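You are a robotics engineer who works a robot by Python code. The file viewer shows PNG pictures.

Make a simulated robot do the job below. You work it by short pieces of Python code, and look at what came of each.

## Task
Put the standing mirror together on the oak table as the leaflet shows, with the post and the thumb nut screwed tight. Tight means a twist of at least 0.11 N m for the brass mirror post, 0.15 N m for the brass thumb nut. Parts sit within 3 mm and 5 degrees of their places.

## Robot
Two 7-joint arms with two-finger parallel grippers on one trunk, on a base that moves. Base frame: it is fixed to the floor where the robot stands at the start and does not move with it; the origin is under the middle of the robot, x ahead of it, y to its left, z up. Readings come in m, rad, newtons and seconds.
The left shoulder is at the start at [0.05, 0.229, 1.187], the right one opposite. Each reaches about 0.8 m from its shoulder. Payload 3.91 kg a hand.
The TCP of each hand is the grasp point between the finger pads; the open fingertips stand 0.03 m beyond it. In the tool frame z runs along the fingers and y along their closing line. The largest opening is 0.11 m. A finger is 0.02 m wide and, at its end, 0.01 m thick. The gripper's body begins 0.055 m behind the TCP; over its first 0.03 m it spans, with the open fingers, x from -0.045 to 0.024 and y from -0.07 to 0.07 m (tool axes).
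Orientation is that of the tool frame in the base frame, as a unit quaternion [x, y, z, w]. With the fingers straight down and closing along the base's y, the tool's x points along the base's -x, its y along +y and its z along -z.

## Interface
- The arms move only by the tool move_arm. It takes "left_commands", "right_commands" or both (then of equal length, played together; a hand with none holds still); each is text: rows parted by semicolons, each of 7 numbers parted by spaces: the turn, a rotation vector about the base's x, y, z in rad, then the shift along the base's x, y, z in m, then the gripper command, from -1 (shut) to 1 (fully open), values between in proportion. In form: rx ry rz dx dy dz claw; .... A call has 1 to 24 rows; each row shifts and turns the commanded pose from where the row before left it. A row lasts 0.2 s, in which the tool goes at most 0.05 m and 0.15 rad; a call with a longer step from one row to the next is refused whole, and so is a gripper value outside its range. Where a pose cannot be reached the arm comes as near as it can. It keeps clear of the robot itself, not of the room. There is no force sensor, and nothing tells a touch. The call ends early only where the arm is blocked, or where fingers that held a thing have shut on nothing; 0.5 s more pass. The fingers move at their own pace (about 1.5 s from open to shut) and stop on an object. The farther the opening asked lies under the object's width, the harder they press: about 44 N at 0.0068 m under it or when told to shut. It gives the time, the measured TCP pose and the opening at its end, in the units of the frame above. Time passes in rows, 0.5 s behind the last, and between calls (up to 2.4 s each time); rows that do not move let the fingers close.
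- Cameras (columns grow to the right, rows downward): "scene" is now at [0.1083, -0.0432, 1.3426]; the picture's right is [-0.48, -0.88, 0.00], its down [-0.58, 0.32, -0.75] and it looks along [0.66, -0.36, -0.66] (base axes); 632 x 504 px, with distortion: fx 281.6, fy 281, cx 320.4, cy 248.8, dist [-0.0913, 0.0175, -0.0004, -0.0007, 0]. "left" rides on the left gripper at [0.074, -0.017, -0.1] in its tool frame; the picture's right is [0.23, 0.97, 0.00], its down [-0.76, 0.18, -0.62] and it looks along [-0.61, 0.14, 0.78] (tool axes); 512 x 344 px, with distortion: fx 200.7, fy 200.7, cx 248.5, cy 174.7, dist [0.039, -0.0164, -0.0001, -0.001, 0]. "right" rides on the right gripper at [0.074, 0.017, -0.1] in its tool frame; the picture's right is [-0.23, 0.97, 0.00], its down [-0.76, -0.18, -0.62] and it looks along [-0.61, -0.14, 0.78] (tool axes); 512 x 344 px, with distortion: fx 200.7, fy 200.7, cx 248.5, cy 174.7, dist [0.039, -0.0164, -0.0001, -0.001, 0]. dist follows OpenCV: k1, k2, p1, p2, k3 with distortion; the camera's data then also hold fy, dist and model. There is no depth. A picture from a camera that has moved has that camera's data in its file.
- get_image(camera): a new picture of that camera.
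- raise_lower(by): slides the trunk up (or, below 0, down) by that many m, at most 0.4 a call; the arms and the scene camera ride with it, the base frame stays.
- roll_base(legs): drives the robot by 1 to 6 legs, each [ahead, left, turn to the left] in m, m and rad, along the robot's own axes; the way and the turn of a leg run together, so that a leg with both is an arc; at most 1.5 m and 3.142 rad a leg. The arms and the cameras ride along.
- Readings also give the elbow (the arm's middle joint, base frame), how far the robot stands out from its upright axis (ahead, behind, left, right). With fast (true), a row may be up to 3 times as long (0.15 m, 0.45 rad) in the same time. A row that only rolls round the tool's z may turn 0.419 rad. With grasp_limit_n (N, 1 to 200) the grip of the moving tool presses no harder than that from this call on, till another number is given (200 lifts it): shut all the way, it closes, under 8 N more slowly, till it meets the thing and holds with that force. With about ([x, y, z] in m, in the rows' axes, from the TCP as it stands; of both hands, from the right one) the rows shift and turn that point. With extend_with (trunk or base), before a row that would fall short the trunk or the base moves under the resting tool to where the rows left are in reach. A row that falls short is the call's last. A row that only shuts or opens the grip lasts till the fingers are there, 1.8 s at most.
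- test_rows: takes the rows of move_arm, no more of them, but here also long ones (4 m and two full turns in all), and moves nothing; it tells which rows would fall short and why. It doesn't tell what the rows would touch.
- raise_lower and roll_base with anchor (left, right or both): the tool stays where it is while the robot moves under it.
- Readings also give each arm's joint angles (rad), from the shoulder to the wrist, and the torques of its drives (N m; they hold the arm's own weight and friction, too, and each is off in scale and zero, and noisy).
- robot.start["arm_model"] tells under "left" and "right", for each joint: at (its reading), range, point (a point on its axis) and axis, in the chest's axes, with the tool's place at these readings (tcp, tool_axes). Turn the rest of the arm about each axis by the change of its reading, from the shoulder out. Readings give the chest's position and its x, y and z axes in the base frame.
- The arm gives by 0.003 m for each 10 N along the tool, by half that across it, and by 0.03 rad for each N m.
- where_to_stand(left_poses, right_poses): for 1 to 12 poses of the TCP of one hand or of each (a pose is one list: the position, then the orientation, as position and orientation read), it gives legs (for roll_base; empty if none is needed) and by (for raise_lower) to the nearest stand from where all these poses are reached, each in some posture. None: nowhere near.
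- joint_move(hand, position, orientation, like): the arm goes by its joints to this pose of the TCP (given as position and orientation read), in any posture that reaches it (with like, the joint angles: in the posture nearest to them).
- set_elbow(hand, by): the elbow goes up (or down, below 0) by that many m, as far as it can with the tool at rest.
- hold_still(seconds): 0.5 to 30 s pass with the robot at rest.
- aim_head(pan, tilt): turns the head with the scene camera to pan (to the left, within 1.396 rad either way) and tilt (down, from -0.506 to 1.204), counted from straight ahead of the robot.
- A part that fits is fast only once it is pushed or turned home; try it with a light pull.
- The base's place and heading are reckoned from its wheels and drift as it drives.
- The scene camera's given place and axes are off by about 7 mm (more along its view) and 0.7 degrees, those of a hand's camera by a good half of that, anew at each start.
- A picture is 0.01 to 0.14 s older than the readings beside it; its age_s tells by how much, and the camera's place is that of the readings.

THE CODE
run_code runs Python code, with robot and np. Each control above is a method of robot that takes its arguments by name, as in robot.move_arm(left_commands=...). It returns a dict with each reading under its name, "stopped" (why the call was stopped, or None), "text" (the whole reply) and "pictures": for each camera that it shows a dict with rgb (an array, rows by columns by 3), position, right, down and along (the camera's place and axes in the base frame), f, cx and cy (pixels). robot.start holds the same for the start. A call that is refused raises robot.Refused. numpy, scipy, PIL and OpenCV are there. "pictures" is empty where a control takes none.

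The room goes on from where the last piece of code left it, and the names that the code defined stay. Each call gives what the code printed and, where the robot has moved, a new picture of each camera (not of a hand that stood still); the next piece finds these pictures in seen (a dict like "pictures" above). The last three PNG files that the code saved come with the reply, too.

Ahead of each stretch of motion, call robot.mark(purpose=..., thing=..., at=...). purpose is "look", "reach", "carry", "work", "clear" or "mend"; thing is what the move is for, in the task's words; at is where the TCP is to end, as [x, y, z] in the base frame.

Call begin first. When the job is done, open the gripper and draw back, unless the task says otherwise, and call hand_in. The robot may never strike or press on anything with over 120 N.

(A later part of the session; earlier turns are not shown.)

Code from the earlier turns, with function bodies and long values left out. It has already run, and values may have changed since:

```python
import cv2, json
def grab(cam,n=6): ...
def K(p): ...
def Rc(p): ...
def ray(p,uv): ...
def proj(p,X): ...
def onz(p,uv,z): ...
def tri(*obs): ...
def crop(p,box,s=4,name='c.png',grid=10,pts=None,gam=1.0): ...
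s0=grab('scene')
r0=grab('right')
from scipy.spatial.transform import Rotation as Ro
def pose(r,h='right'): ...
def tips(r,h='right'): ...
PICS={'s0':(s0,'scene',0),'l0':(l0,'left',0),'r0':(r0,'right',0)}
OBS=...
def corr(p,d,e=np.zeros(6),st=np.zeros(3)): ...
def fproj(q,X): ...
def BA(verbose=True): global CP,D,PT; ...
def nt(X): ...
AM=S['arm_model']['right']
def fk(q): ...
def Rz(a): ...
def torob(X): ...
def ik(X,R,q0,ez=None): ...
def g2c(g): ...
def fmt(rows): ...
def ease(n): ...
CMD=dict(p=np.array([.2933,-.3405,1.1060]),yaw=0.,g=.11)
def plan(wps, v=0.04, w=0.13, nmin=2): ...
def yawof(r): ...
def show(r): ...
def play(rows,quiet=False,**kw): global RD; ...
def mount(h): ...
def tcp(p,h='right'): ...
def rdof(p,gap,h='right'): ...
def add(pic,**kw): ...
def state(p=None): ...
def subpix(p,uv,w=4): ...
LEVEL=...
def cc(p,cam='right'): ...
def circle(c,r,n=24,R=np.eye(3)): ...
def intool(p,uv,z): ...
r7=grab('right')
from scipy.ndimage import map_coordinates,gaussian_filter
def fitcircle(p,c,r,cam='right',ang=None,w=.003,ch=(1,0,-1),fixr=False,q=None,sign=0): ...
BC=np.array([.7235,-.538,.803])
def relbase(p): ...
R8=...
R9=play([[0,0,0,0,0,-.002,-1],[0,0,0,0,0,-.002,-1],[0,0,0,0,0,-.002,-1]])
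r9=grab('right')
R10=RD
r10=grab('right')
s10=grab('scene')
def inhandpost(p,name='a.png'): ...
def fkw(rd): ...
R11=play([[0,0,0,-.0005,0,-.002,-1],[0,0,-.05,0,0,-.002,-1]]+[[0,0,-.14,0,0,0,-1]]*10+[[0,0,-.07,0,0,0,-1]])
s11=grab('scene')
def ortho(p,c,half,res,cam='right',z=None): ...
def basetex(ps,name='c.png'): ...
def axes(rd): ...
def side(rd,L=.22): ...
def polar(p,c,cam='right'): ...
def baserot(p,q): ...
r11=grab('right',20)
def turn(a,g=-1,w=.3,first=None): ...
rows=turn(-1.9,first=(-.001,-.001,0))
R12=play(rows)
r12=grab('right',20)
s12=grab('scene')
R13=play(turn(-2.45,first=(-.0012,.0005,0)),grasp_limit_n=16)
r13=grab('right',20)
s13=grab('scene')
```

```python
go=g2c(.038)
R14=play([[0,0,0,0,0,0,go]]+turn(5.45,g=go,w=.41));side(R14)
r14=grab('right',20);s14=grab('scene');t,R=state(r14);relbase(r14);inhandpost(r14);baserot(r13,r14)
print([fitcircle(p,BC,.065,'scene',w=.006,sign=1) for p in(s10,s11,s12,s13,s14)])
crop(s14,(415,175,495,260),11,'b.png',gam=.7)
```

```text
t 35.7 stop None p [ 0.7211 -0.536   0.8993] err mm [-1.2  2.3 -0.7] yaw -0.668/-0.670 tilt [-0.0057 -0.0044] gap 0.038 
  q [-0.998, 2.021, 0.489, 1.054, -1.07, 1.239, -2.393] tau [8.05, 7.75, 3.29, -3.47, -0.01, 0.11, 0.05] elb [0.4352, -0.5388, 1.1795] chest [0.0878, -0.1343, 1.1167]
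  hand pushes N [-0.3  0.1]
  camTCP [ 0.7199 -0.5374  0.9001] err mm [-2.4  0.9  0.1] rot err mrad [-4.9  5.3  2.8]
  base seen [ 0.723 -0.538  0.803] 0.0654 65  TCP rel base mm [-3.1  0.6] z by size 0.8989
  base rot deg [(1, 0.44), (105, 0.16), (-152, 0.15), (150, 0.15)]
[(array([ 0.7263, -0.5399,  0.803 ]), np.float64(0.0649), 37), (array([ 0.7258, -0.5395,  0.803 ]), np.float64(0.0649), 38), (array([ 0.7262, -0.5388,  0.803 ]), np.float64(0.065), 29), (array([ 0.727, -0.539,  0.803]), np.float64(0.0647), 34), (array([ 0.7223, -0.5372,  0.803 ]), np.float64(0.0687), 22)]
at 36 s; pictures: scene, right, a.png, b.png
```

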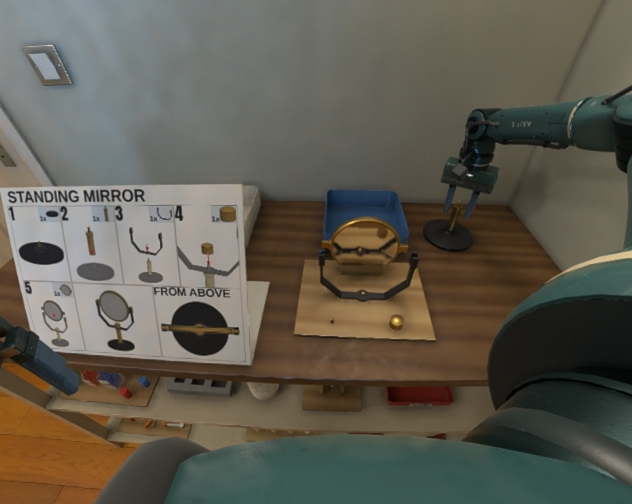

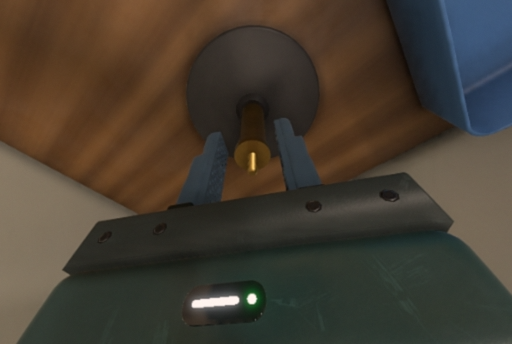

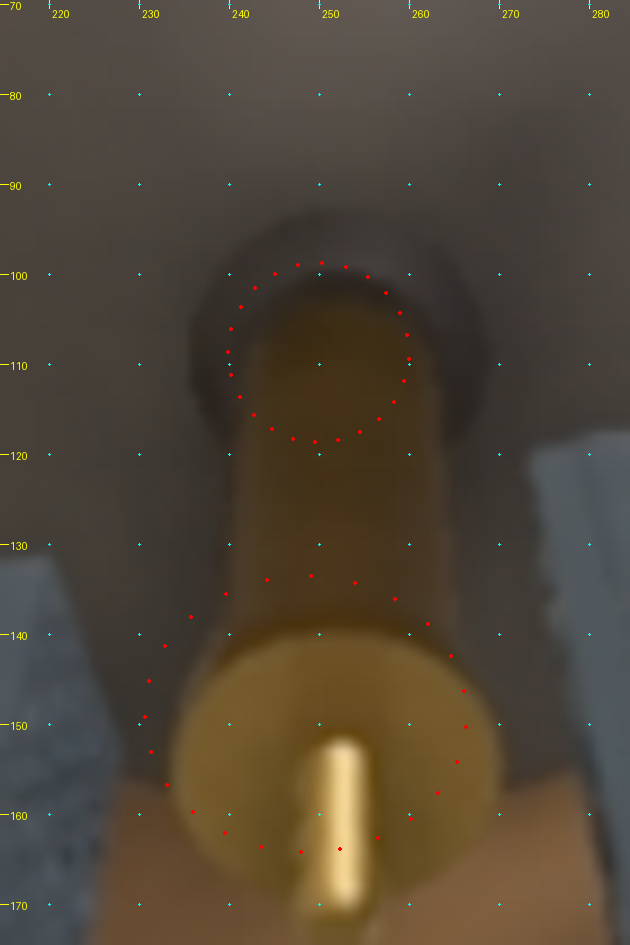

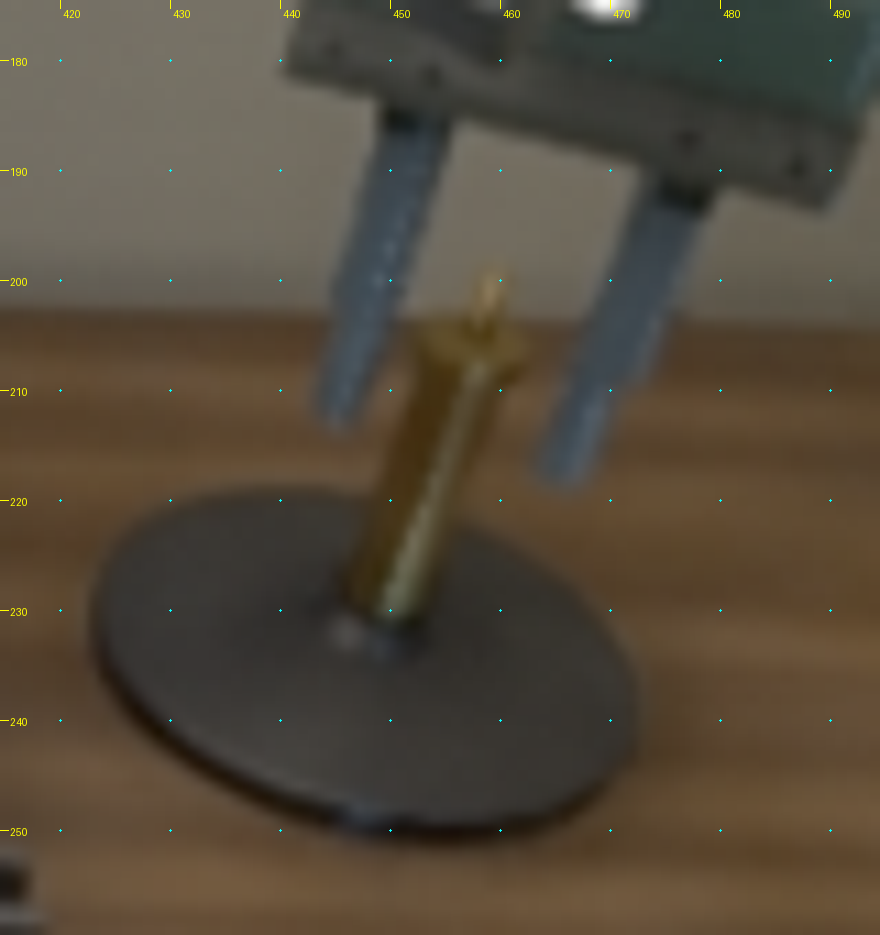

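```python
rows=[[0,0,.14,.0013,-.0002,0,go],[0,0,.12,.0012,-.0002,0,go],[0,0,0,0,0,0,-1]]+turn(-2.0,first=(0,0,-.003))
R15=play(rows,grasp_limit_n=18);side(R15)
r15=grab('right',20);t,R=state(r15);relbase(r15);inhandpost(r15);baserot(r14,r15);baserot(r11,r15)
```

```text
t 40.0 stop None p [ 0.722  -0.5365  0.8999] err mm [-2.8  2.2  2.9] yaw -2.405/-2.410 tilt [-0.0073  0.0079] gap 0.0229 
  q [-0.937, 2.121, 0.239, 1.035, -0.836, 1.154, -0.744] tau [7.72, 9.49, 2.89, -4.82, -0.06, -1.27, 0.13] elb [0.4458, -0.5234, 1.1992] chest [0.0865, -0.1352, 1.1177]
  hand pushes N [ 6.  -0.1]
  camTCP [ 0.7234 -0.5384  0.8986] err mm [-1.4  0.3  1.6] rot err mrad [8.2 5.3 4.9]
  base seen [ 0.7233 -0.5381  0.803 ] 0.0651 67  TCP rel base mm [ 0.1 -0.3] z by size 0.8982
  base rot deg [(0, 0.54), (93, 0.24), (131, 0.18), (15, 0.17)]
  base rot deg [(-1, 0.58), (-178, 0.31), (-142, 0.23), (135, 0.22)]
at 40 s; pictures: scene, right, a.png
```

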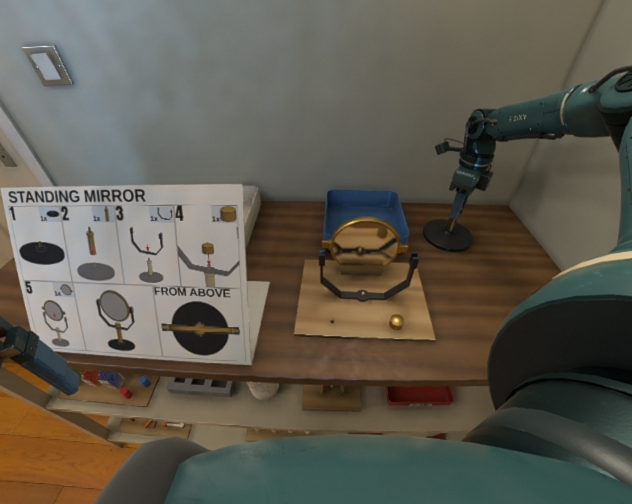

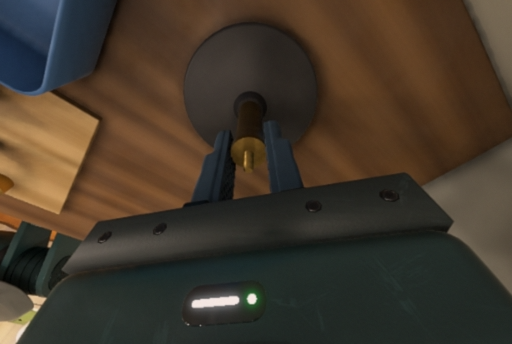

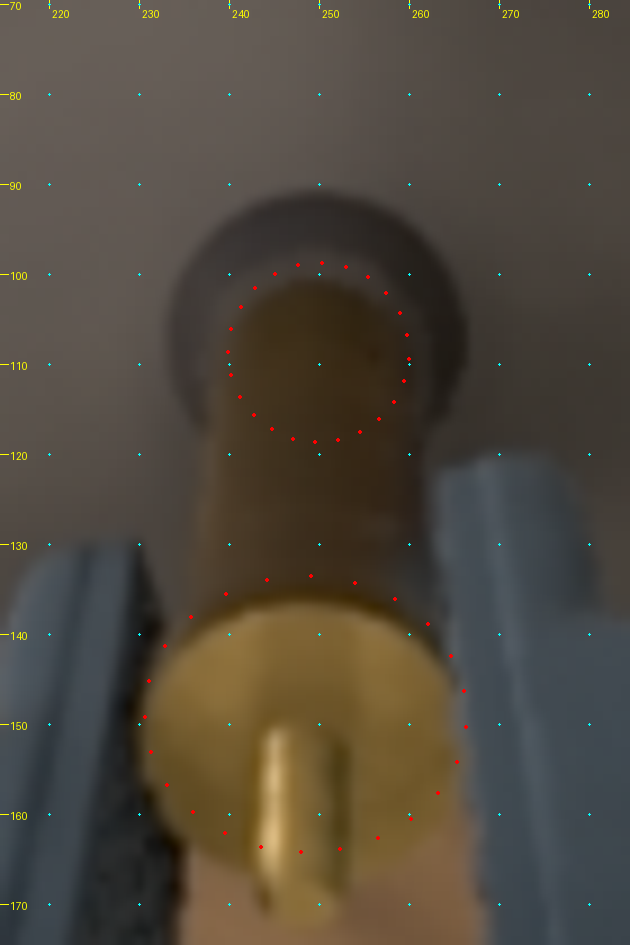

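```python
R16=play(turn(-1.8,first=(-.0008,0,-.0006)));side(R16)
r16=grab('right',20);t,R=state(r16);relbase(r16);inhandpost(r16);baserot(r15,r16);baserot(r12,r16)
```

```text
t 42.1 stop None p [ 0.7212 -0.5341  0.9001] err mm [-2.8  4.6  3.7] yaw -4.205/-4.210 tilt [0.0006 0.0089] gap 0.0229 
  q [-0.906, 2.276, -0.059, 1.047, -0.504, 1.042, 0.927] tau [8.16, 7.94, 0.76, -6.22, -0.56, -1.26, 0.07] elb [0.4594, -0.4903, 1.2273] chest [0.0867, -0.1349, 1.1177]
  hand pushes N [ 5.5 -3.5]
  camTCP [ 0.7226 -0.5376  0.8973] err mm [-1.4  1.1  0.9] rot err mrad [ 5.9 -1.2  5.3]
  base seen [ 0.7226 -0.5376  0.803 ] 0.0648 67  TCP rel base mm [-0.  0.] z by size 0.8979
  base rot deg [(0, 0.57), (-11, 0.15), (-161, 0.14), (42, 0.11)]
  base rot deg [(0, 0.66), (-99, 0.16), (-96, 0.16), (179, 0.11)]
at 42 s; pictures: scene, right, a.png
```

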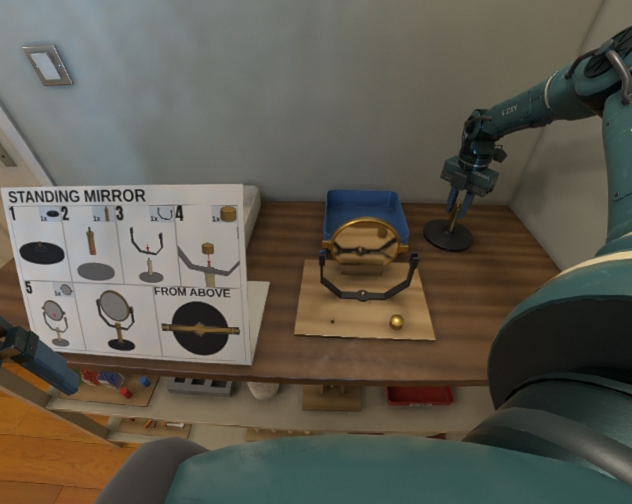

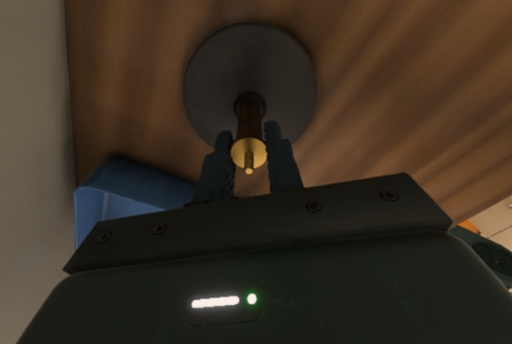

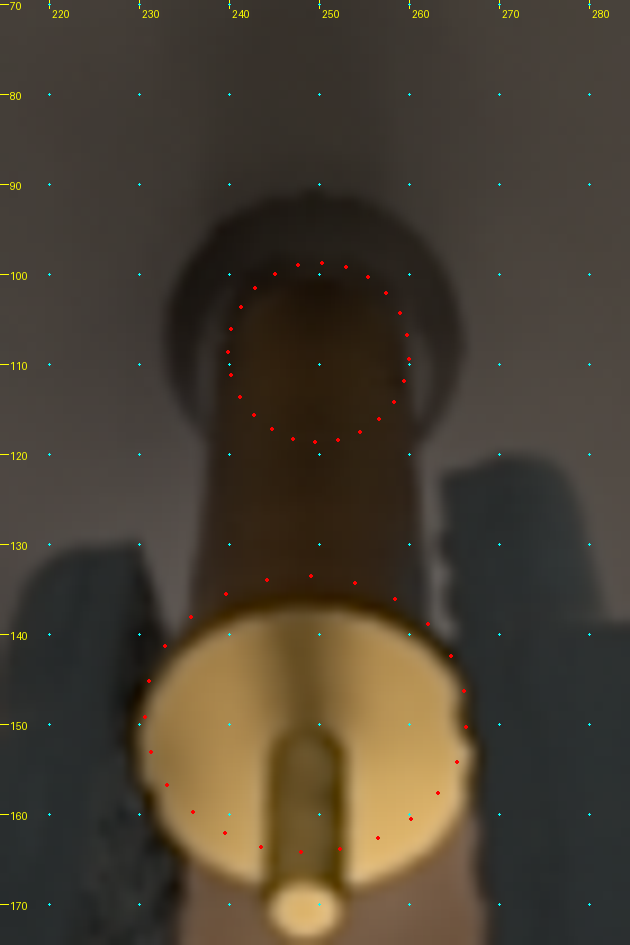

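```python
R17=play(turn(-1.9,first=(0,.0005,-.0004)));side(R17)
r17=grab('right',20);t,R=state(r17);relbase(r17);inhandpost(r17);baserot(r16,r17);baserot(r13,r17)
```

```text
t 44.5 stop None p [ 0.7247 -0.5353  0.8992] err mm [0.7 2.9 3.2] yaw -6.113/-6.110 tilt [0.006  0.0005] gap 0.0229 
  q [-0.935, 2.393, -0.246, 1.045, -0.234, 0.993, 2.705] tau [7.57, 6.86, 0.37, -4.0, -0.12, 0.39, 0.07] elb [0.4737, -0.4599, 1.2371] chest [0.0878, -0.1327, 1.1172]
  hand pushes N [-1.6 -0. ]
  camTCP [ 0.7235 -0.5359  0.8984] err mm [-0.5  2.3  2.4] rot err mrad [ 0.5 -4.8 -1.9]
  base seen [ 0.7243 -0.5358  0.803 ] 0.0652 69  TCP rel base mm [-0.8 -0.1] z by size 0.8978
  base rot deg [(0, 0.63), (171, 0.24), (162, 0.23), (54, 0.12)]
  base rot deg [(0, 0.8), (-121, 0.2), (121, 0.17), (-151, 0.05)]
at 44 s; pictures: scene, right, a.png
```

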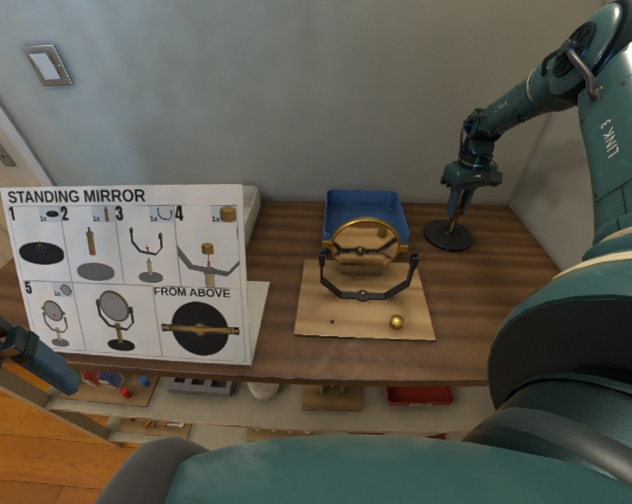

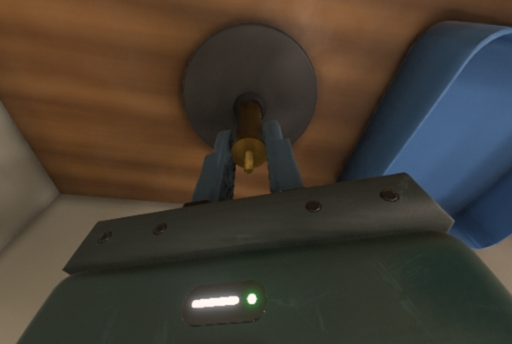

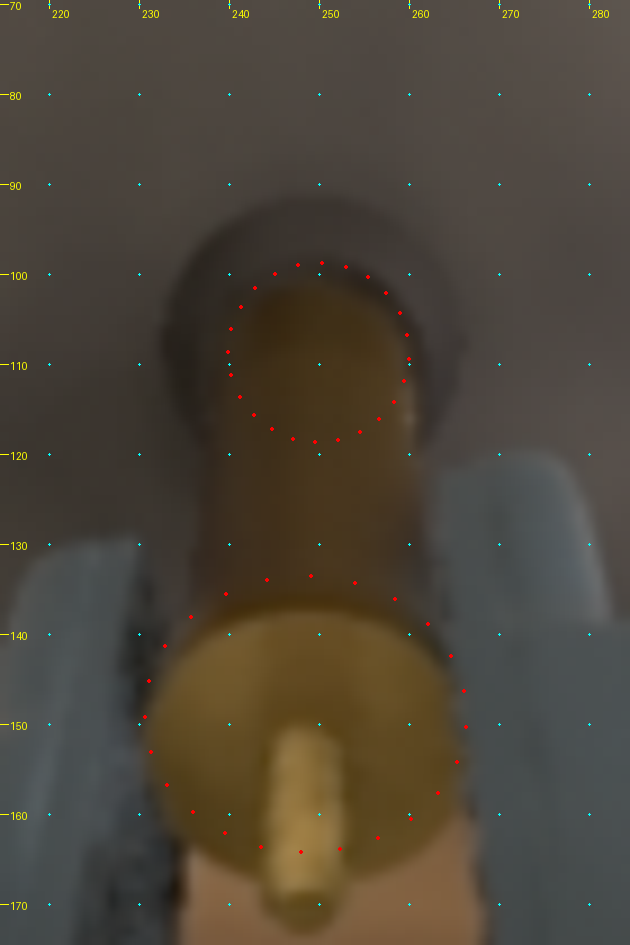

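```python
def collarz(p,z0=.890):
    c=fitcircle(p,BC,.065,w=.005,sign=1);o=cc(p)['position'];b=o+(c[0]-o)*.065/c[1]
    f=fitcircle(p,[b[0],b[1],z0],.012,w=.002,sign=-1,ch=(1,1,-2));d=f[0]-o
    s=((b-o)[:2]@d[:2])/(d[:2]@d[:2]);X=o+s*d
    return round(X[2]-b[2]+.803,4),round(f[1]*s,4),f[2]
for n,p in zip(range(9,18),(r9,r10,r11,r12,r13,r14,r15,r16,r17)): print(n,collarz(p))
```

```text
9 (np.float64(0.8905), np.float64(0.0117), 57)
10 (np.float64(0.8905), np.float64(0.0117), 54)
11 (np.float64(0.8906), np.float64(0.0121), 57)
12 (np.float64(0.8902), np.float64(0.0122), 67)
13 (np.float64(0.8899), np.float64(0.012), 56)
14 (np.float64(0.8902), np.float64(0.0121), 83)
15 (np.float64(0.8895), np.float64(0.0121), 58)
16 (np.float64(0.8893), np.float64(0.0122), 73)
17 (np.float64(0.8884), np.float64(0.012), 52)
at 44 s; pictures: none, as the robot has not moved
```

```python
rows=[[0,0,0,0,0,0,go]]+turn(5.7,g=go,w=.41,first=(.0005,-.0003,.002))+[[0,0,0,0,0,0,-1]]
print(len(rows));play(rows,quiet=True)
R18=play(turn(-1.6,first=(0,0,-.003)));side(R18)
r18=grab('right',20);t,R=state(r18);relbase(r18);inhandpost(r18);baserot(r15,r18);baserot(r11,r18);print(collarz(r18))
```

```text
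23
t 52.8 stop None p [ 0.7224 -0.537   0.8967] err mm [-2.1  1.5  1.7] yaw -2.008/-2.010 tilt [-0.0034 -0.0021] gap 0.023 
  q [-0.958, 2.093, 0.311, 1.037, -0.909, 1.169, -1.112] tau [6.61, 8.14, 2.37, -3.3, -0.14, -0.79, 0.09] elb [0.4454, -0.526, 1.1939] chest [0.0868, -0.1329, 1.1175]
  hand pushes N [ 3.8 -0.4]
  camTCP [ 0.7242 -0.5378  0.8961] err mm [-0.3  0.7  1.1] rot err mrad [-1.4  2.5  2.8]
  base seen [ 0.7239 -0.5379  0.803 ] 0.0649 68  TCP rel base mm [0.3 0.1] z by size 0.8964
  base rot deg [(0, 0.47), (176, 0.28), (-166, 0.22), (109, 0.17)]
  base rot deg [(-1, 0.38), (-21, 0.2), (177, 0.16), (-139, 0.15)]
(np.float64(0.8885), np.float64(0.0121), 61)
at 53 s; pictures: scene, right, a.png
```

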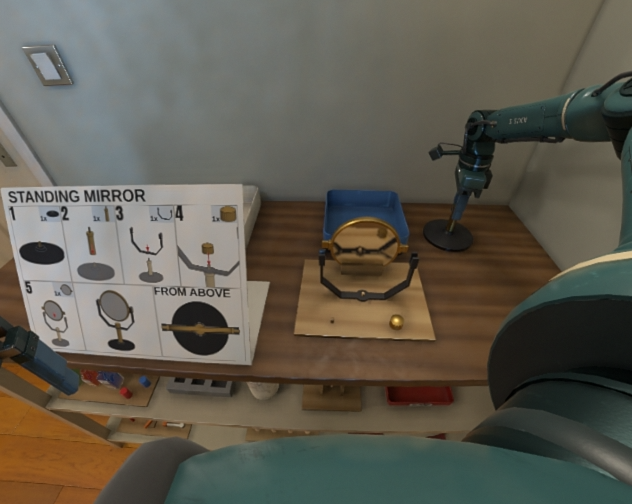

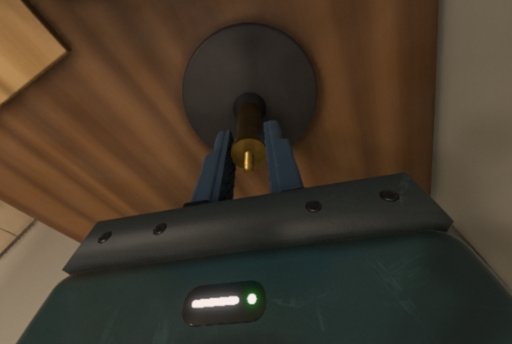

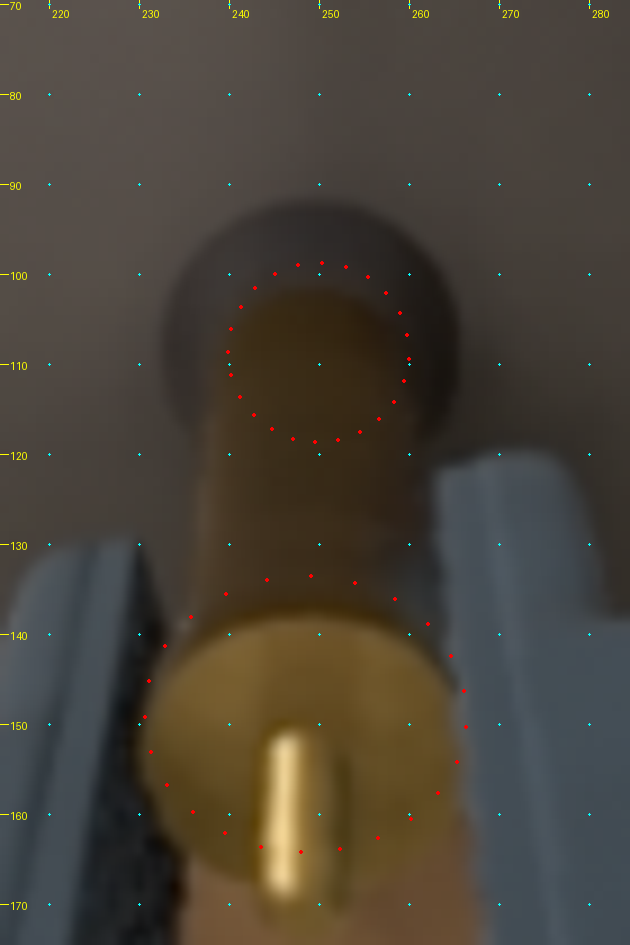

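```python
R19=play(turn(-2.0,first=(-.0004,0,-.001)));side(R19)
r19=grab('right',20);t,R=state(r19);relbase(r19);inhandpost(r19);baserot(r16,r19);baserot(r18,r19);print(collarz(r19))
```

```text
t 55.1 stop None p [ 0.7229 -0.5355  0.8968] err mm [-1.2  3.   2.8] yaw -4.009/-4.010 tilt [-0.001   0.0027] gap 0.023 
  q [-0.918, 2.25, -0.009, 1.042, -0.565, 1.056, 0.756] tau [6.88, 7.4, 1.04, -5.74, -0.57, -1.23, 0.05] elb [0.4589, -0.4937, 1.2203] chest [0.0868, -0.1326, 1.1174]
  hand pushes N [ 5.5 -3.4]
  camTCP [ 0.7235 -0.5366  0.8959] err mm [-0.6  1.9  1.9] rot err mrad [0.7 2.7 1.8]
  base seen [ 0.7229 -0.5366  0.803 ] 0.0651 70  TCP rel base mm [ 0.6 -0. ] z by size 0.8956
  base rot deg [(0, 0.74), (-120, 0.09), (-94, 0.07), (51, 0.06)]
  base rot deg [(0, 0.62), (40, 0.16), (-119, 0.16), (-103, 0.15)]
(np.float64(0.889), np.float64(0.0121), 71)
at 55 s; pictures: scene, right, a.png
```

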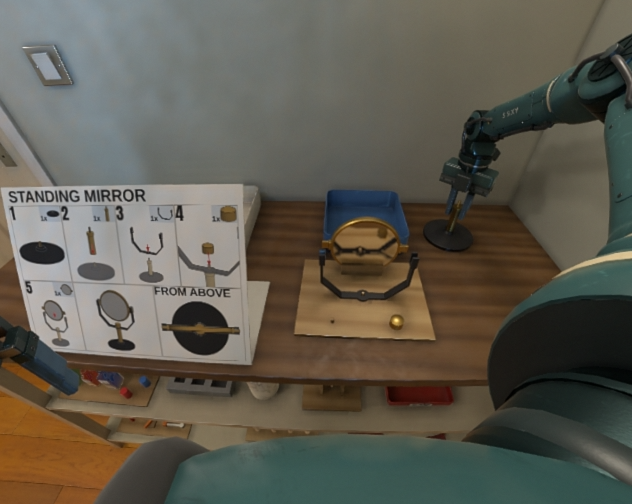

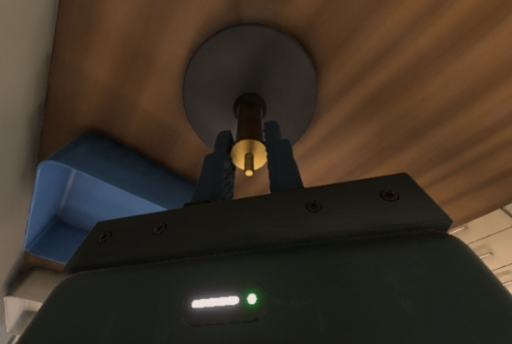

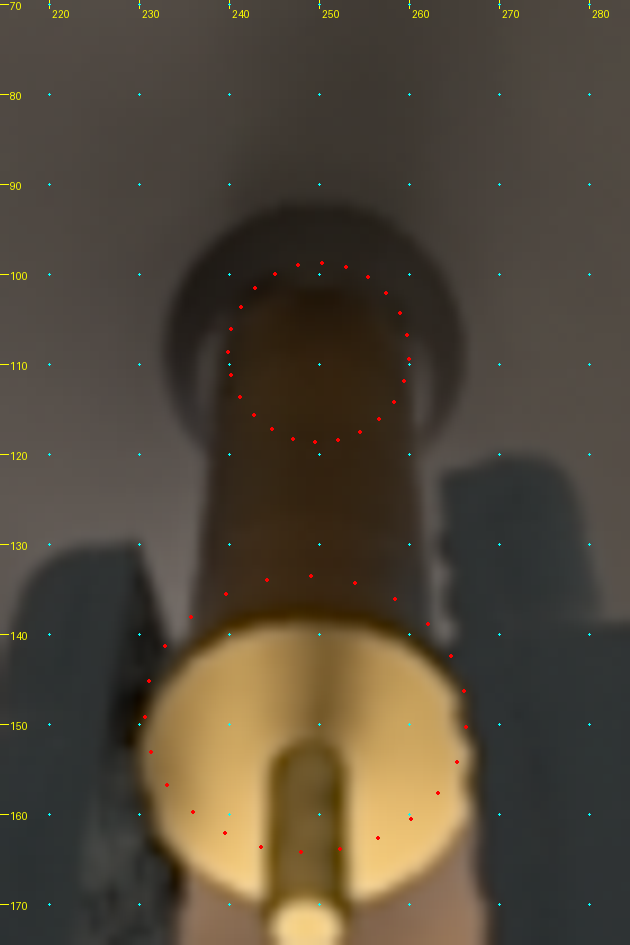

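```python
R20=play(turn(-2.1,first=(0,.0004,-.0004)));side(R20)
r20=grab('right',20);t,R=state(r20);relbase(r20);inhandpost(r20);baserot(r17,r20);baserot(r19,r20);print(collarz(r20))
```

```text
t 57.7 stop None p [ 0.7239 -0.5354  0.8953] err mm [-0.2  2.7  1.7] yaw -6.107/-6.110 tilt [ 0.0004 -0.004 ] gap 0.023 
  q [-0.946, 2.4, -0.255, 1.044, -0.218, 0.988, 2.691] tau [7.31, 6.81, 0.21, -5.14, -0.14, -0.1, 0.09] elb [0.4734, -0.4585, 1.2346] chest [0.0868, -0.1329, 1.1175]
  hand pushes N [ 0.5 -0.7]
  camTCP [ 0.7232 -0.5365  0.8953] err mm [-0.9  1.6  1.7] rot err mrad [-5.  -3.1  5.8]
  base seen [ 0.7239 -0.5366  0.803 ] 0.065 70  TCP rel base mm [-0.7  0.1] z by size 0.8953
  base rot deg [(1, 0.85), (-120, 0.13), (122, 0.11), (144, 0.04)]
  base rot deg [(1, 0.56), (176, 0.3), (108, 0.19), (162, 0.18)]
(np.float64(0.8875), np.float64(0.0119), 49)
at 58 s; pictures: scene, right, a.png
```

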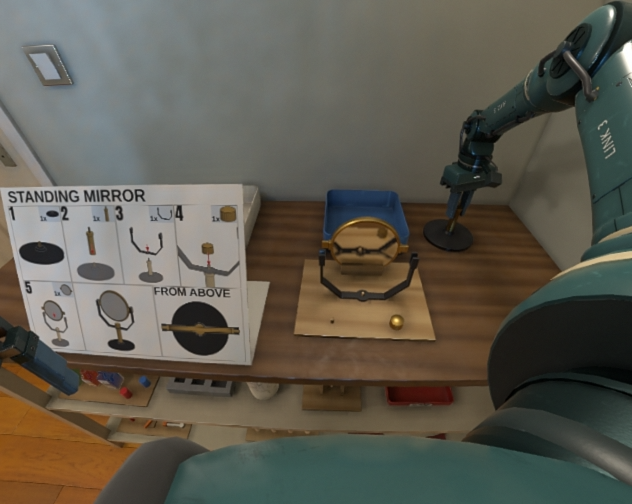

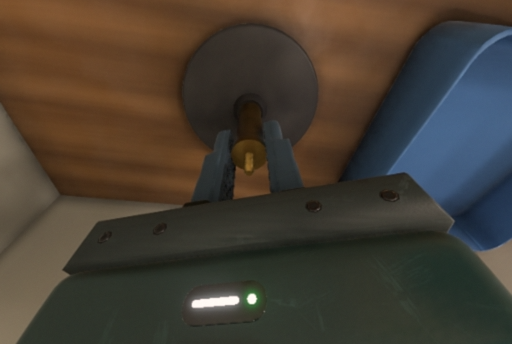

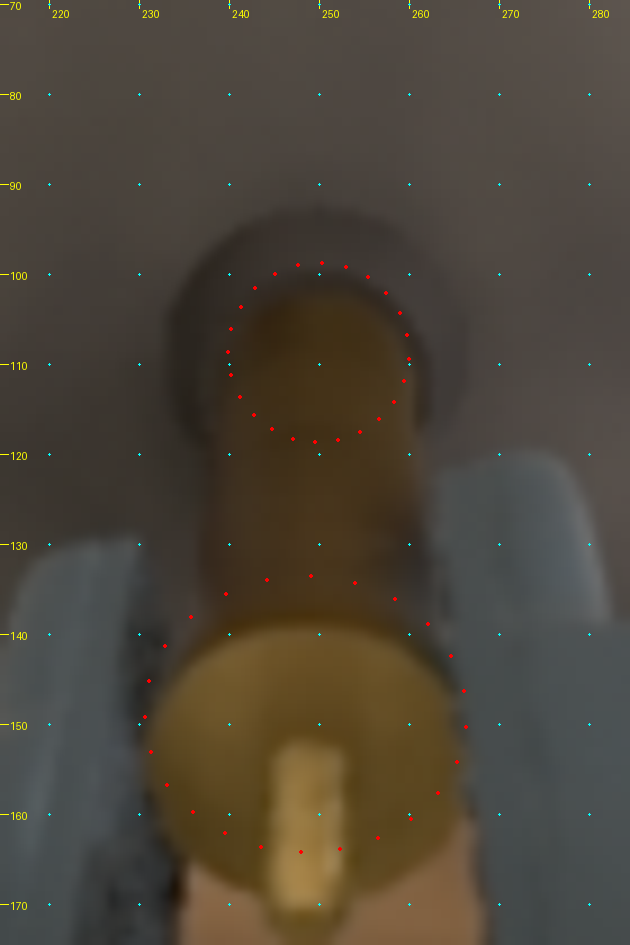

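```python
rows=[[0,0,0,0,0,0,go]]+turn(5.7,g=go,w=.41,first=(.0003,-.0003,.0035))+[[0,0,0,0,0,0,-1]]
play(rows,quiet=True)
R21=play(turn(-1.6,first=(0,0,-.003)));side(R21)
r21=grab('right',20);t,R=state(r21);relbase(r21);inhandpost(r21);baserot(r18,r21);print(collarz(r21))
```

```text
t 66.4 stop None p [ 0.7218 -0.5367  0.8974] err mm [-2.6  1.7  3.3] yaw -2.003/-2.010 tilt [-0.0032  0.0051] gap 0.0227 
  q [-0.951, 2.108, 0.274, 1.035, -0.869, 1.157, -1.131] tau [6.97, 8.56, 2.48, -3.38, -0.06, -0.91, 0.32] elb [0.444, -0.5227, 1.1973] chest [0.0867, -0.1331, 1.1172]
  hand pushes N [ 4.4 -0.1]
  camTCP [ 0.7238 -0.5378  0.8964] err mm [-0.6  0.6  2.3] rot err mrad [3.5 2.6 6.8]
  base seen [ 0.7232 -0.5385  0.803 ] 0.065 69  TCP rel base mm [0.6 0.7] z by size 0.8964
  base rot deg [(1, 0.88), (105, 0.18), (-178, 0.14), (-104, 0.14)]
(np.float64(0.8873), np.float64(0.0121), 57)
at 66 s; pictures: scene, right, a.png
```

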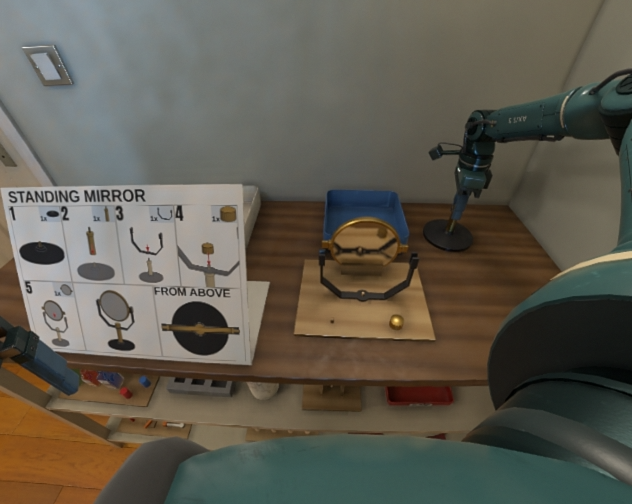

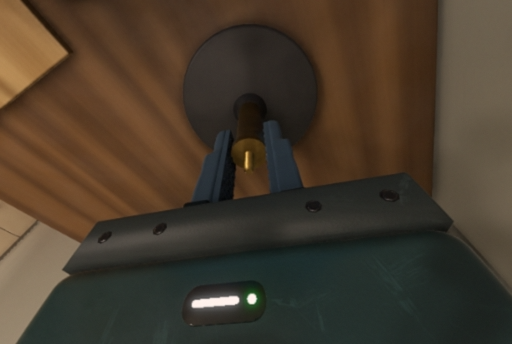

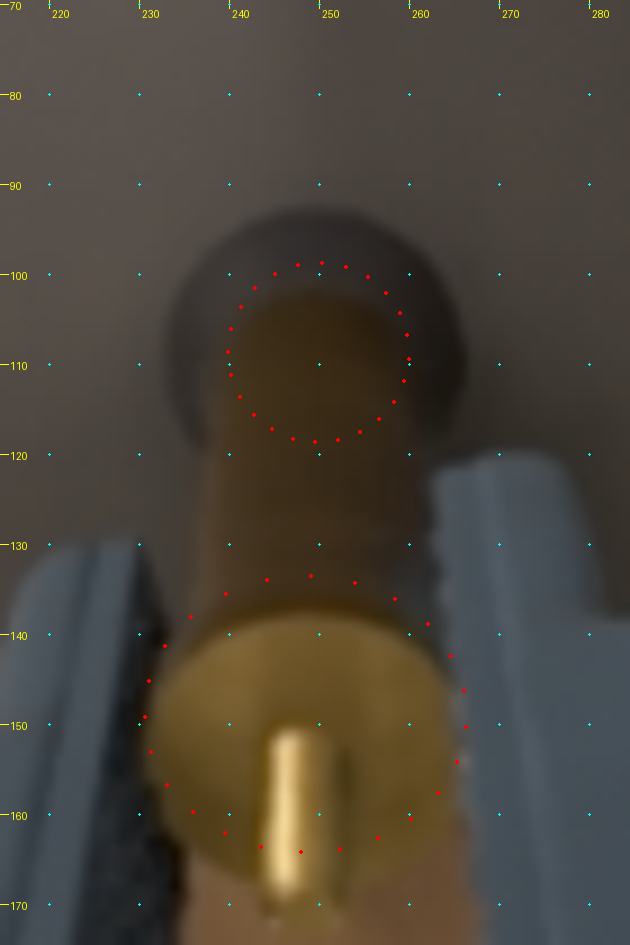

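```python
def taus(n=3):
    T=np.array([robot.hold_still(seconds=.5)['right_joint torques'] for i in range(n)]);print(T);return T
taus(3);
```

```text
[[ 6.66  8.41  2.64 -3.62  0.06 -0.79  0.24]
 [ 6.58  8.45  2.64 -3.67  0.05 -0.8   0.28]
 [ 6.67  8.3   2.73 -3.68  0.06 -0.79  0.25]]
at 68 s; pictures: scene
```

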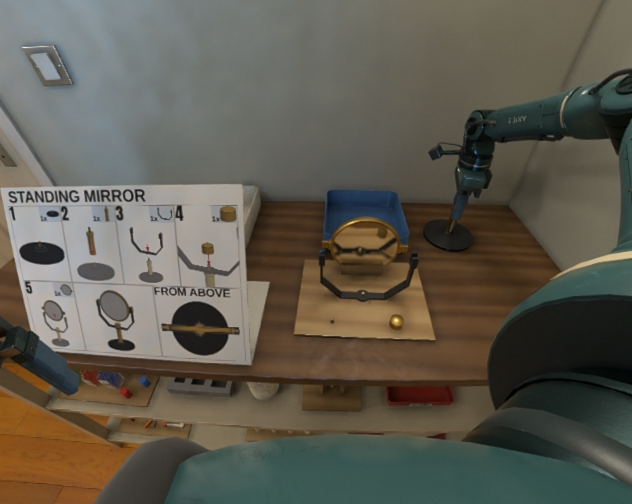

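```python
R22=play([[0,0,-.06,0,0,0,-1]]*2);side(R22)
r22=grab('right',20);t,R=state(r22);relbase(r22);baserot(r21,r22);print(collarz(r22))
s22=grab('scene',10)
crop(s22,(305,205,440,345),9,'a.png',gam=.8)
crop(s22,(420,120,510,260),9,'b.png',gam=.7)
```

```text
t 68.5 stop None p [ 0.7217 -0.5367  0.8973] err mm [-2.7  1.7  3.2] yaw -2.119/-2.130 tilt [-0.0037  0.0025] gap 0.0227 
  q [-0.946, 2.115, 0.257, 1.035, -0.853, 1.15, -1.021] tau [6.83, 7.76, 1.89, -4.34, -0.2, -0.76, 0.32] elb [0.4465, -0.5212, 1.198] chest [0.0868, -0.1328, 1.1172]
  hand pushes N [ 3.7 -0.8]
  camTCP [ 0.724  -0.538   0.8971] err mm [-0.4  0.4  3. ] rot err mrad [ 1.2  3.6 10.1]
  base seen [ 0.7232 -0.5388  0.803 ] 0.0652 71  TCP rel base mm [0.8 0.8] z by size 0.8965
  base rot deg [(-1, 0.62), (179, 0.18), (-159, 0.11), (-108, 0.09)]
(np.float64(0.8874), np.float64(0.0121), 57)
at 68 s; pictures: scene, right, a.png, b.png
```

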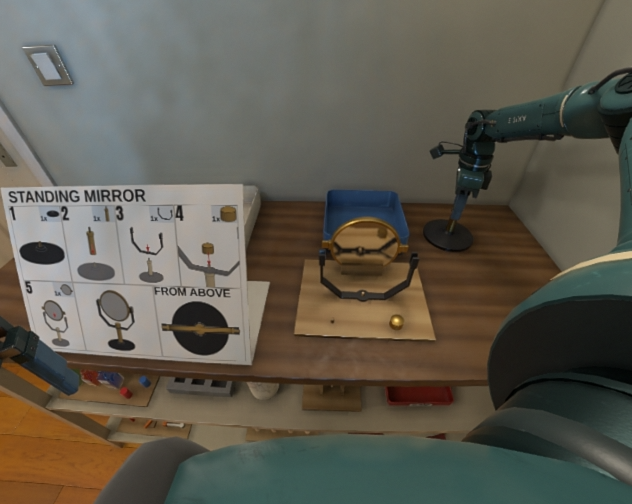

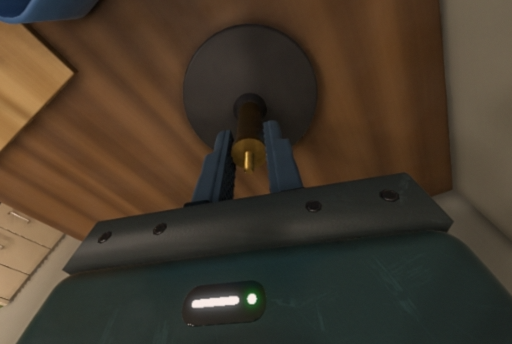

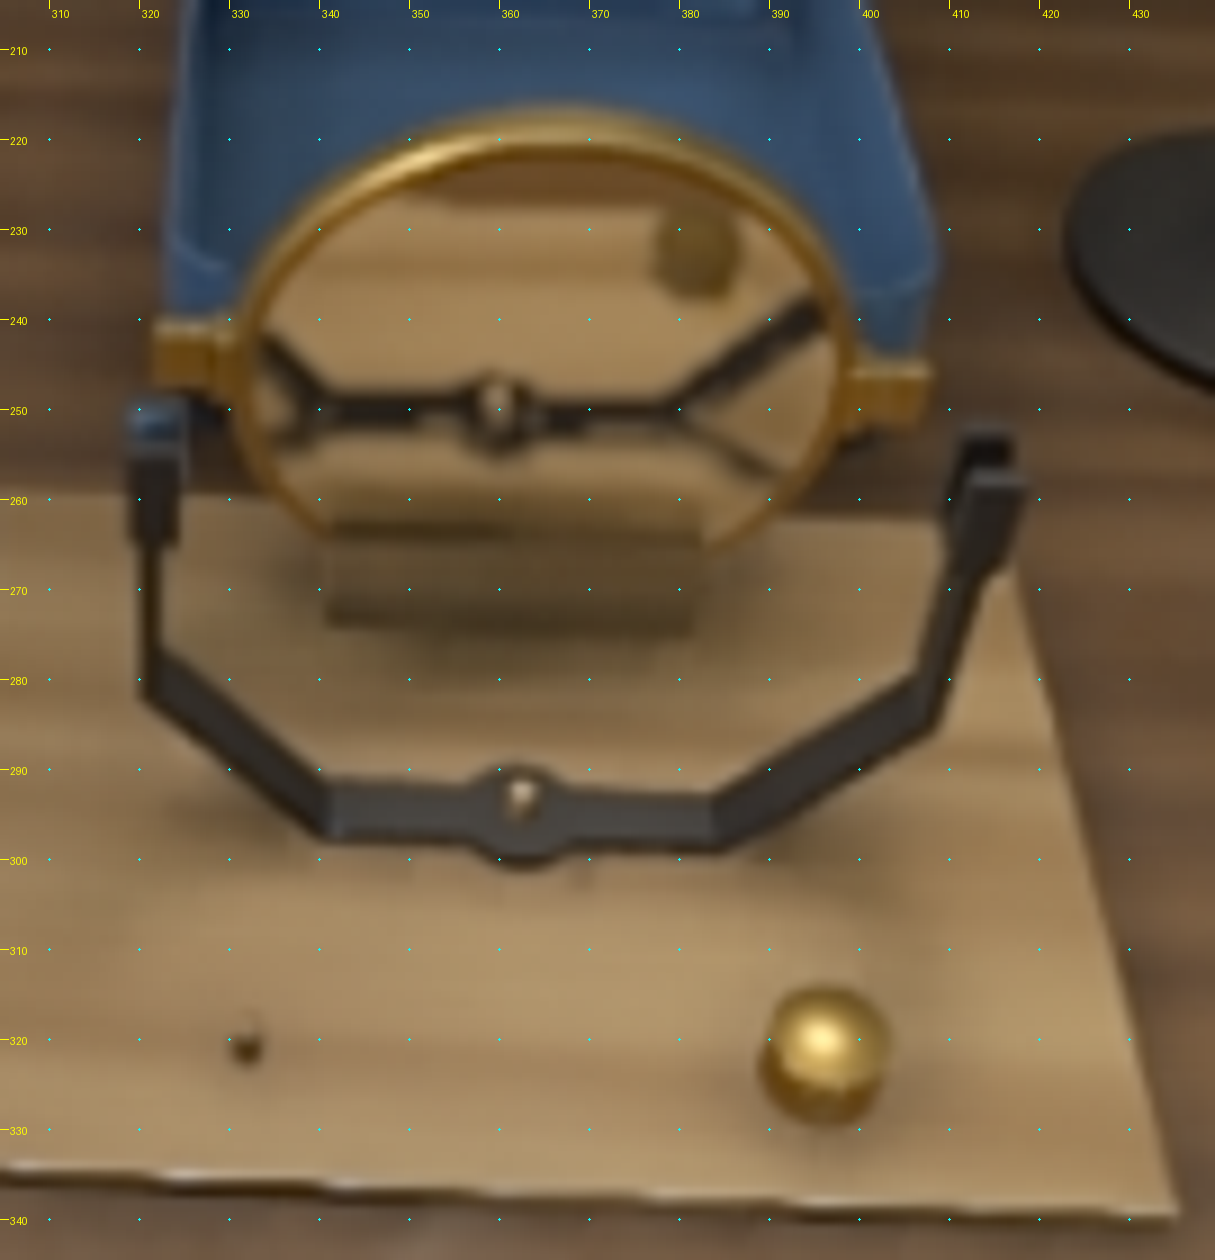

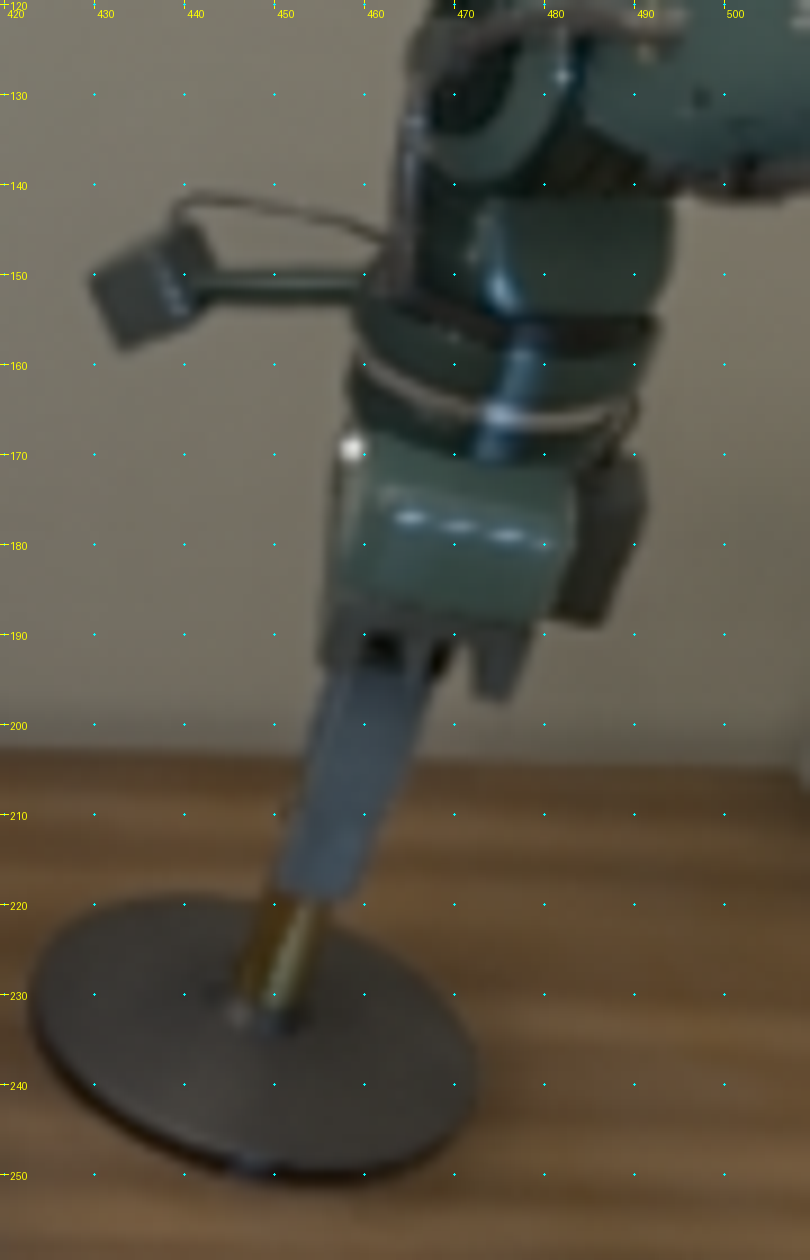

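```python
PICS.update(s22=(s22,'scene',1),r22=(r22,'right',1),r15=(r15,'right',1))
add('s22',yokehole=(362.4,294.6),yokeLb=(341.3,293.8),yokeRb=(383.2,295.6),yokeLtop=(321.8,254),yokeLtop2=(322,249.2),yokeRtop=(415.5,257.8),yokeRtop2=(414,252.3),pinL=(321.7,240.7),pinR=(408,245.2),nut=(396.6,320.3),matFR=(435.6,339.2))
add('r22',matBR=subpix(r22,(75,73)));add('r15',matBR=subpix(r15,(100,120)),matFR=subpix(r15,(60,213)))
print(OBS['matBR'],OBS['matFR']['r15'])
LEVEL[0]=['matFR','matFL','matBL','matBR']
BA()
def toolplane(ps,pr,uv,ax,val):
    t,R=tcp(pr);o,d=ray(cc(ps,'scene'),uv);o=R.T@(o-t);d=R.T@d;return (o+d*(val-o[ax])/d[ax]).round(4)
print('cam low',toolplane(s22,r22,(433,158.7),1,.02),toolplane(s22,r22,(441,155),1,.01),'out',toolplane(s22,r22,(429,150.7),1,.025))
print('back',toolplane(s22,r22,(486.3,189.3),1,-.03),toolplane(s22,r22,(491.5,176),1,-.03))
print('cam low s0',[toolplane(s0,r0,uv,1,y) for uv,y in(((519,192),.03),((537,194),.005),((557,185),.01),((540,184.5),.035))])
print('rail',toolplane(s0,r0,(446,208.5),2,-.055),toolplane(s0,r0,(504,186.5),2,-.055),intool(r22,(97,222),-.055),intool(r22,(405,173),-.055))
```

```text
{'s2': (409.5, 282.5), 'r22': (np.float64(73.38999938964844), np.float64(72.58999633789062)), 'r15': (np.float64(98.4800033569336), np.float64(119.83999633789062))} (np.float64(58.61000061035156), np.float64(214.14999389648438))
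scene [-2.4  6.9  6.5 -8.1 -8.7  7. ] +- [1.3 1.5 1.  3.  2.4 1.5]
left [-0.7  4.  10.2 -7.8 -1.1  7.8] +- [0.5 0.7 0.6 4.  2.9 2.1]
right [ 0.   4.8 -0.1 -6.9 -0.2 -4.6] +- [0.3 0.5 0.6 2.5 1.8 1.6]
st [-0.0008 -0.0005  0.01  ] ft [-0.0006 -0.    ] cost 69.6
posttip [ 0.5023 -0.1903  0.8919] [0.6 0.4 1.1]
postflange [ 0.5023 -0.1902  0.8744] [0.6 0.4 1.2]
yokehole [ 0.5542 -0.2614  0.8108] [0.9 0.6 1.4]
nut [ 0.4794 -0.308   0.817 ] [0.7 0.8 1.5]
matFR [ 0.4373 -0.3708  0.8027] [0.5 0.5 0.9]
matFL [ 0.4873 -0.116   0.8026] [0.5 0.5 1. ]
matBL [ 0.6833 -0.155   0.8027] [1.5 1.1 1. ]
yokeRb [ 0.5442 -0.3041  0.8107] [1.  0.8 1.4]
yokeLb [ 0.562  -0.2177  0.8108] [0.9 0.6 1.4]
yokeLtop [ 0.5633 -0.1796  0.925 ] [1.  0.6 1.3]
leafFR [ 0.4382 -0.0388  0.7994] [0.9 0.7 1.7]
leafFL [0.5097 0.3781 0.7995] [2.  2.4 1.8]
leafC [0.4827 0.0389 0.8577] [1.1 0.9 1.7]
leafE1 [ 0.4717 -0.0282  0.8564] [0.9 0.7 1.5]
leafE2 [0.4944 0.106  0.8573] [1.3 1.2 1.8]
leafN [0.547  0.0023 0.9772] [3.3 0.9 3.7]
leafX [ 0.5066 -0.041   0.9225] [1.  0.7 1.4]
tblFR [ 0.3065 -0.7181  0.7903] [2.8 9.2 8.8]
yokeLtop2 [ 0.5767 -0.1822  0.925 ] [1.2 0.6 1.3]
yokeRtop [ 0.5311 -0.3399  0.925 ] [1.  1.  1.3]
pinL [ 0.6444 -0.1907  0.887 ] [4.6 1.  4.6]
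yokeRtop2 [ 0.5445 -0.3431  0.925 ] [1.4 1.1 1.3]
pinR [ 0.6058 -0.3624  0.887 ] [4.7 2.8 4.6]
studtip [ 0.7234 -0.5376  0.8307] [1.1 0.9 2.3]
basec [ 0.7224 -0.5377  0.802 ] [16.3 12.9 15.7]
matBR [ 0.6322 -0.4095  0.8028] [0.7 0.5 1. ]
standC [ 0.6264 -0.0716  0.8004] [1.8 0.8 2.1]
hub [ 0.724  -0.5381  0.8132] [1.3 1.  3.2]
h6tip [ 0.7202 -0.5354  0.9708] [2.2 1.4 3.1]
h6fl [ 0.7196 -0.5347  0.9551] [1.9 1.2 3. ]
[('yokehole', 'l0', array([ 1. , -0.5])), ('matFR', 'r3', array([-1.1, -0. ])), ('ft', 's0', array([-1.4, -0. ])), ('ft', 's0', array([-2.3, -0.1])), ('ft', 's2', array([ 0.8, -1. ])), ('ft', 's2', array([-0.2, -1.3])), ('ft', 'r6', array([-1.1,  0.8]))]
cam low [ 0.086   0.02   -0.0903] [ 0.0706  0.01   -0.1062] out [ 0.0993  0.025  -0.1057]
back [-0.0407 -0.03   -0.0647] [-0.0405 -0.03   -0.0967]
cam low s0 [array([ 0.0765,  0.03  , -0.0989]), array([ 0.0831,  0.005 , -0.0933]), array([ 0.0965,  0.01  , -0.1114]), array([ 0.0919,  0.035 , -0.1159])]
rail [ 0.0215  0.0531 -0.055 ] [ 0.0223 -0.055  -0.055 ] [ 0.023  -0.0529 -0.055 ] [ 0.0227  0.0532 -0.055 ]
at 68 s; pictures: none, as the robot has not moved
```

```python
c=CP['s22'];yh=PT['yokehole']
for n,uv in(('s22',(359.6,250.3)),('r2',(248.7,186.3)),('s0',(304,239))):
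    v=onz(CP[n],uv,yh[2]);d=v-yh;print(n,'surface',((v+yh)/2).round(4),'dist',np.linalg.norm(d)/2,'normal',np.arctan2(d[1],d[0]))
print(onz(c,(340.7,274),.8027),onz(c,(381.5,275.3),.8027))
yy=-.198-np.pi/2;tx=-np.array([np.cos(yy),np.sin(yy),0]);G=yh-.023*tx;print(G)
p0=CMD['p'].copy();CMD['g']=.038
rows=[[0,0,0,0,0,0,go]]+plan([((p0[0],p0[1],.945),CMD['yaw'],.038),((.64,-.46,1.01),-1.95,.036),((.56,-.32,1.015),yy,.034),((G[0],G[1],.975),yy,.034)],v=.04)
print(len(rows),robot.test_rows(right_commands=fmt(rows+[[0,0,0,0,0,-.142,0]]))['text'])
```

```text
s22 surface [ 0.6201 -0.2742  0.8108] dist 0.06712548103825153 normal -0.19180577272035432
r2 surface [ 0.6203 -0.2745  0.8108] dist 0.06745663374718601 normal -0.1953676212613893
s0 surface [ 0.6197 -0.2738  0.8108] dist 0.06673774539178358 normal -0.18665551655718346
[ 0.62371446 -0.22952948  0.8027    ] [ 0.60653287 -0.31854882  0.8027    ]
[ 0.54964291 -0.2839576   0.81079027]
18 every row is in reach
at 68 s; pictures: scene
```

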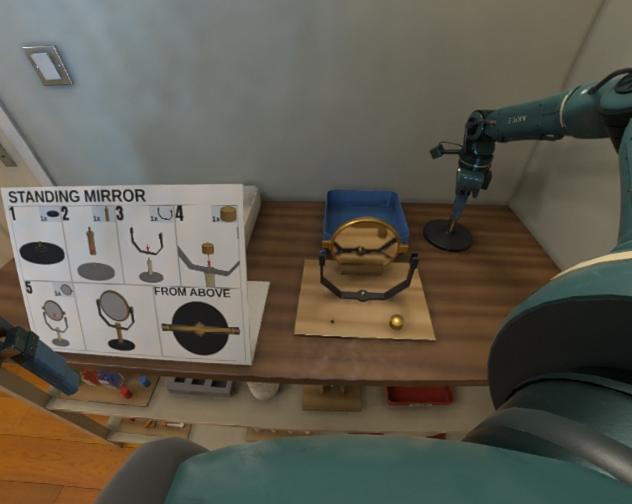

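```python
robot.mark(purpose='reach',thing='yoke',at=[.5496,-.284,.835])
R23=play(rows)
r23=grab('right',10);s23=grab('scene');state(r23)
crop(r23,(150,0,370,205),6,'a.png',gam=.7,pts=fproj(cc(r23),np.array([PT[k] for k in PT if k.startswith(('yoke','pin','nut'))])))
```

```text
t 72.7 stop None p [ 0.5477 -0.2823  0.975 ] err mm [-1.9  1.7  0. ] yaw -1.771/-1.769 tilt [-0.0025  0.0031] gap 0.0348 
  q [-0.433, 2.314, 0.291, 2.096, -1.056, 1.059, -0.342] tau [6.68, 5.96, 3.08, -2.86, -0.1, -0.06, 0.04] elb [0.3972, -0.5018, 1.3024] chest [0.0873, -0.1339, 1.1165]
  camTCP [ 0.5485 -0.282   0.9739] err mm [-1.1  2.  -1.1] rot err mrad [ 2.3  2.1 -0.7]
at 73 s; pictures: scene, right, a.png
```

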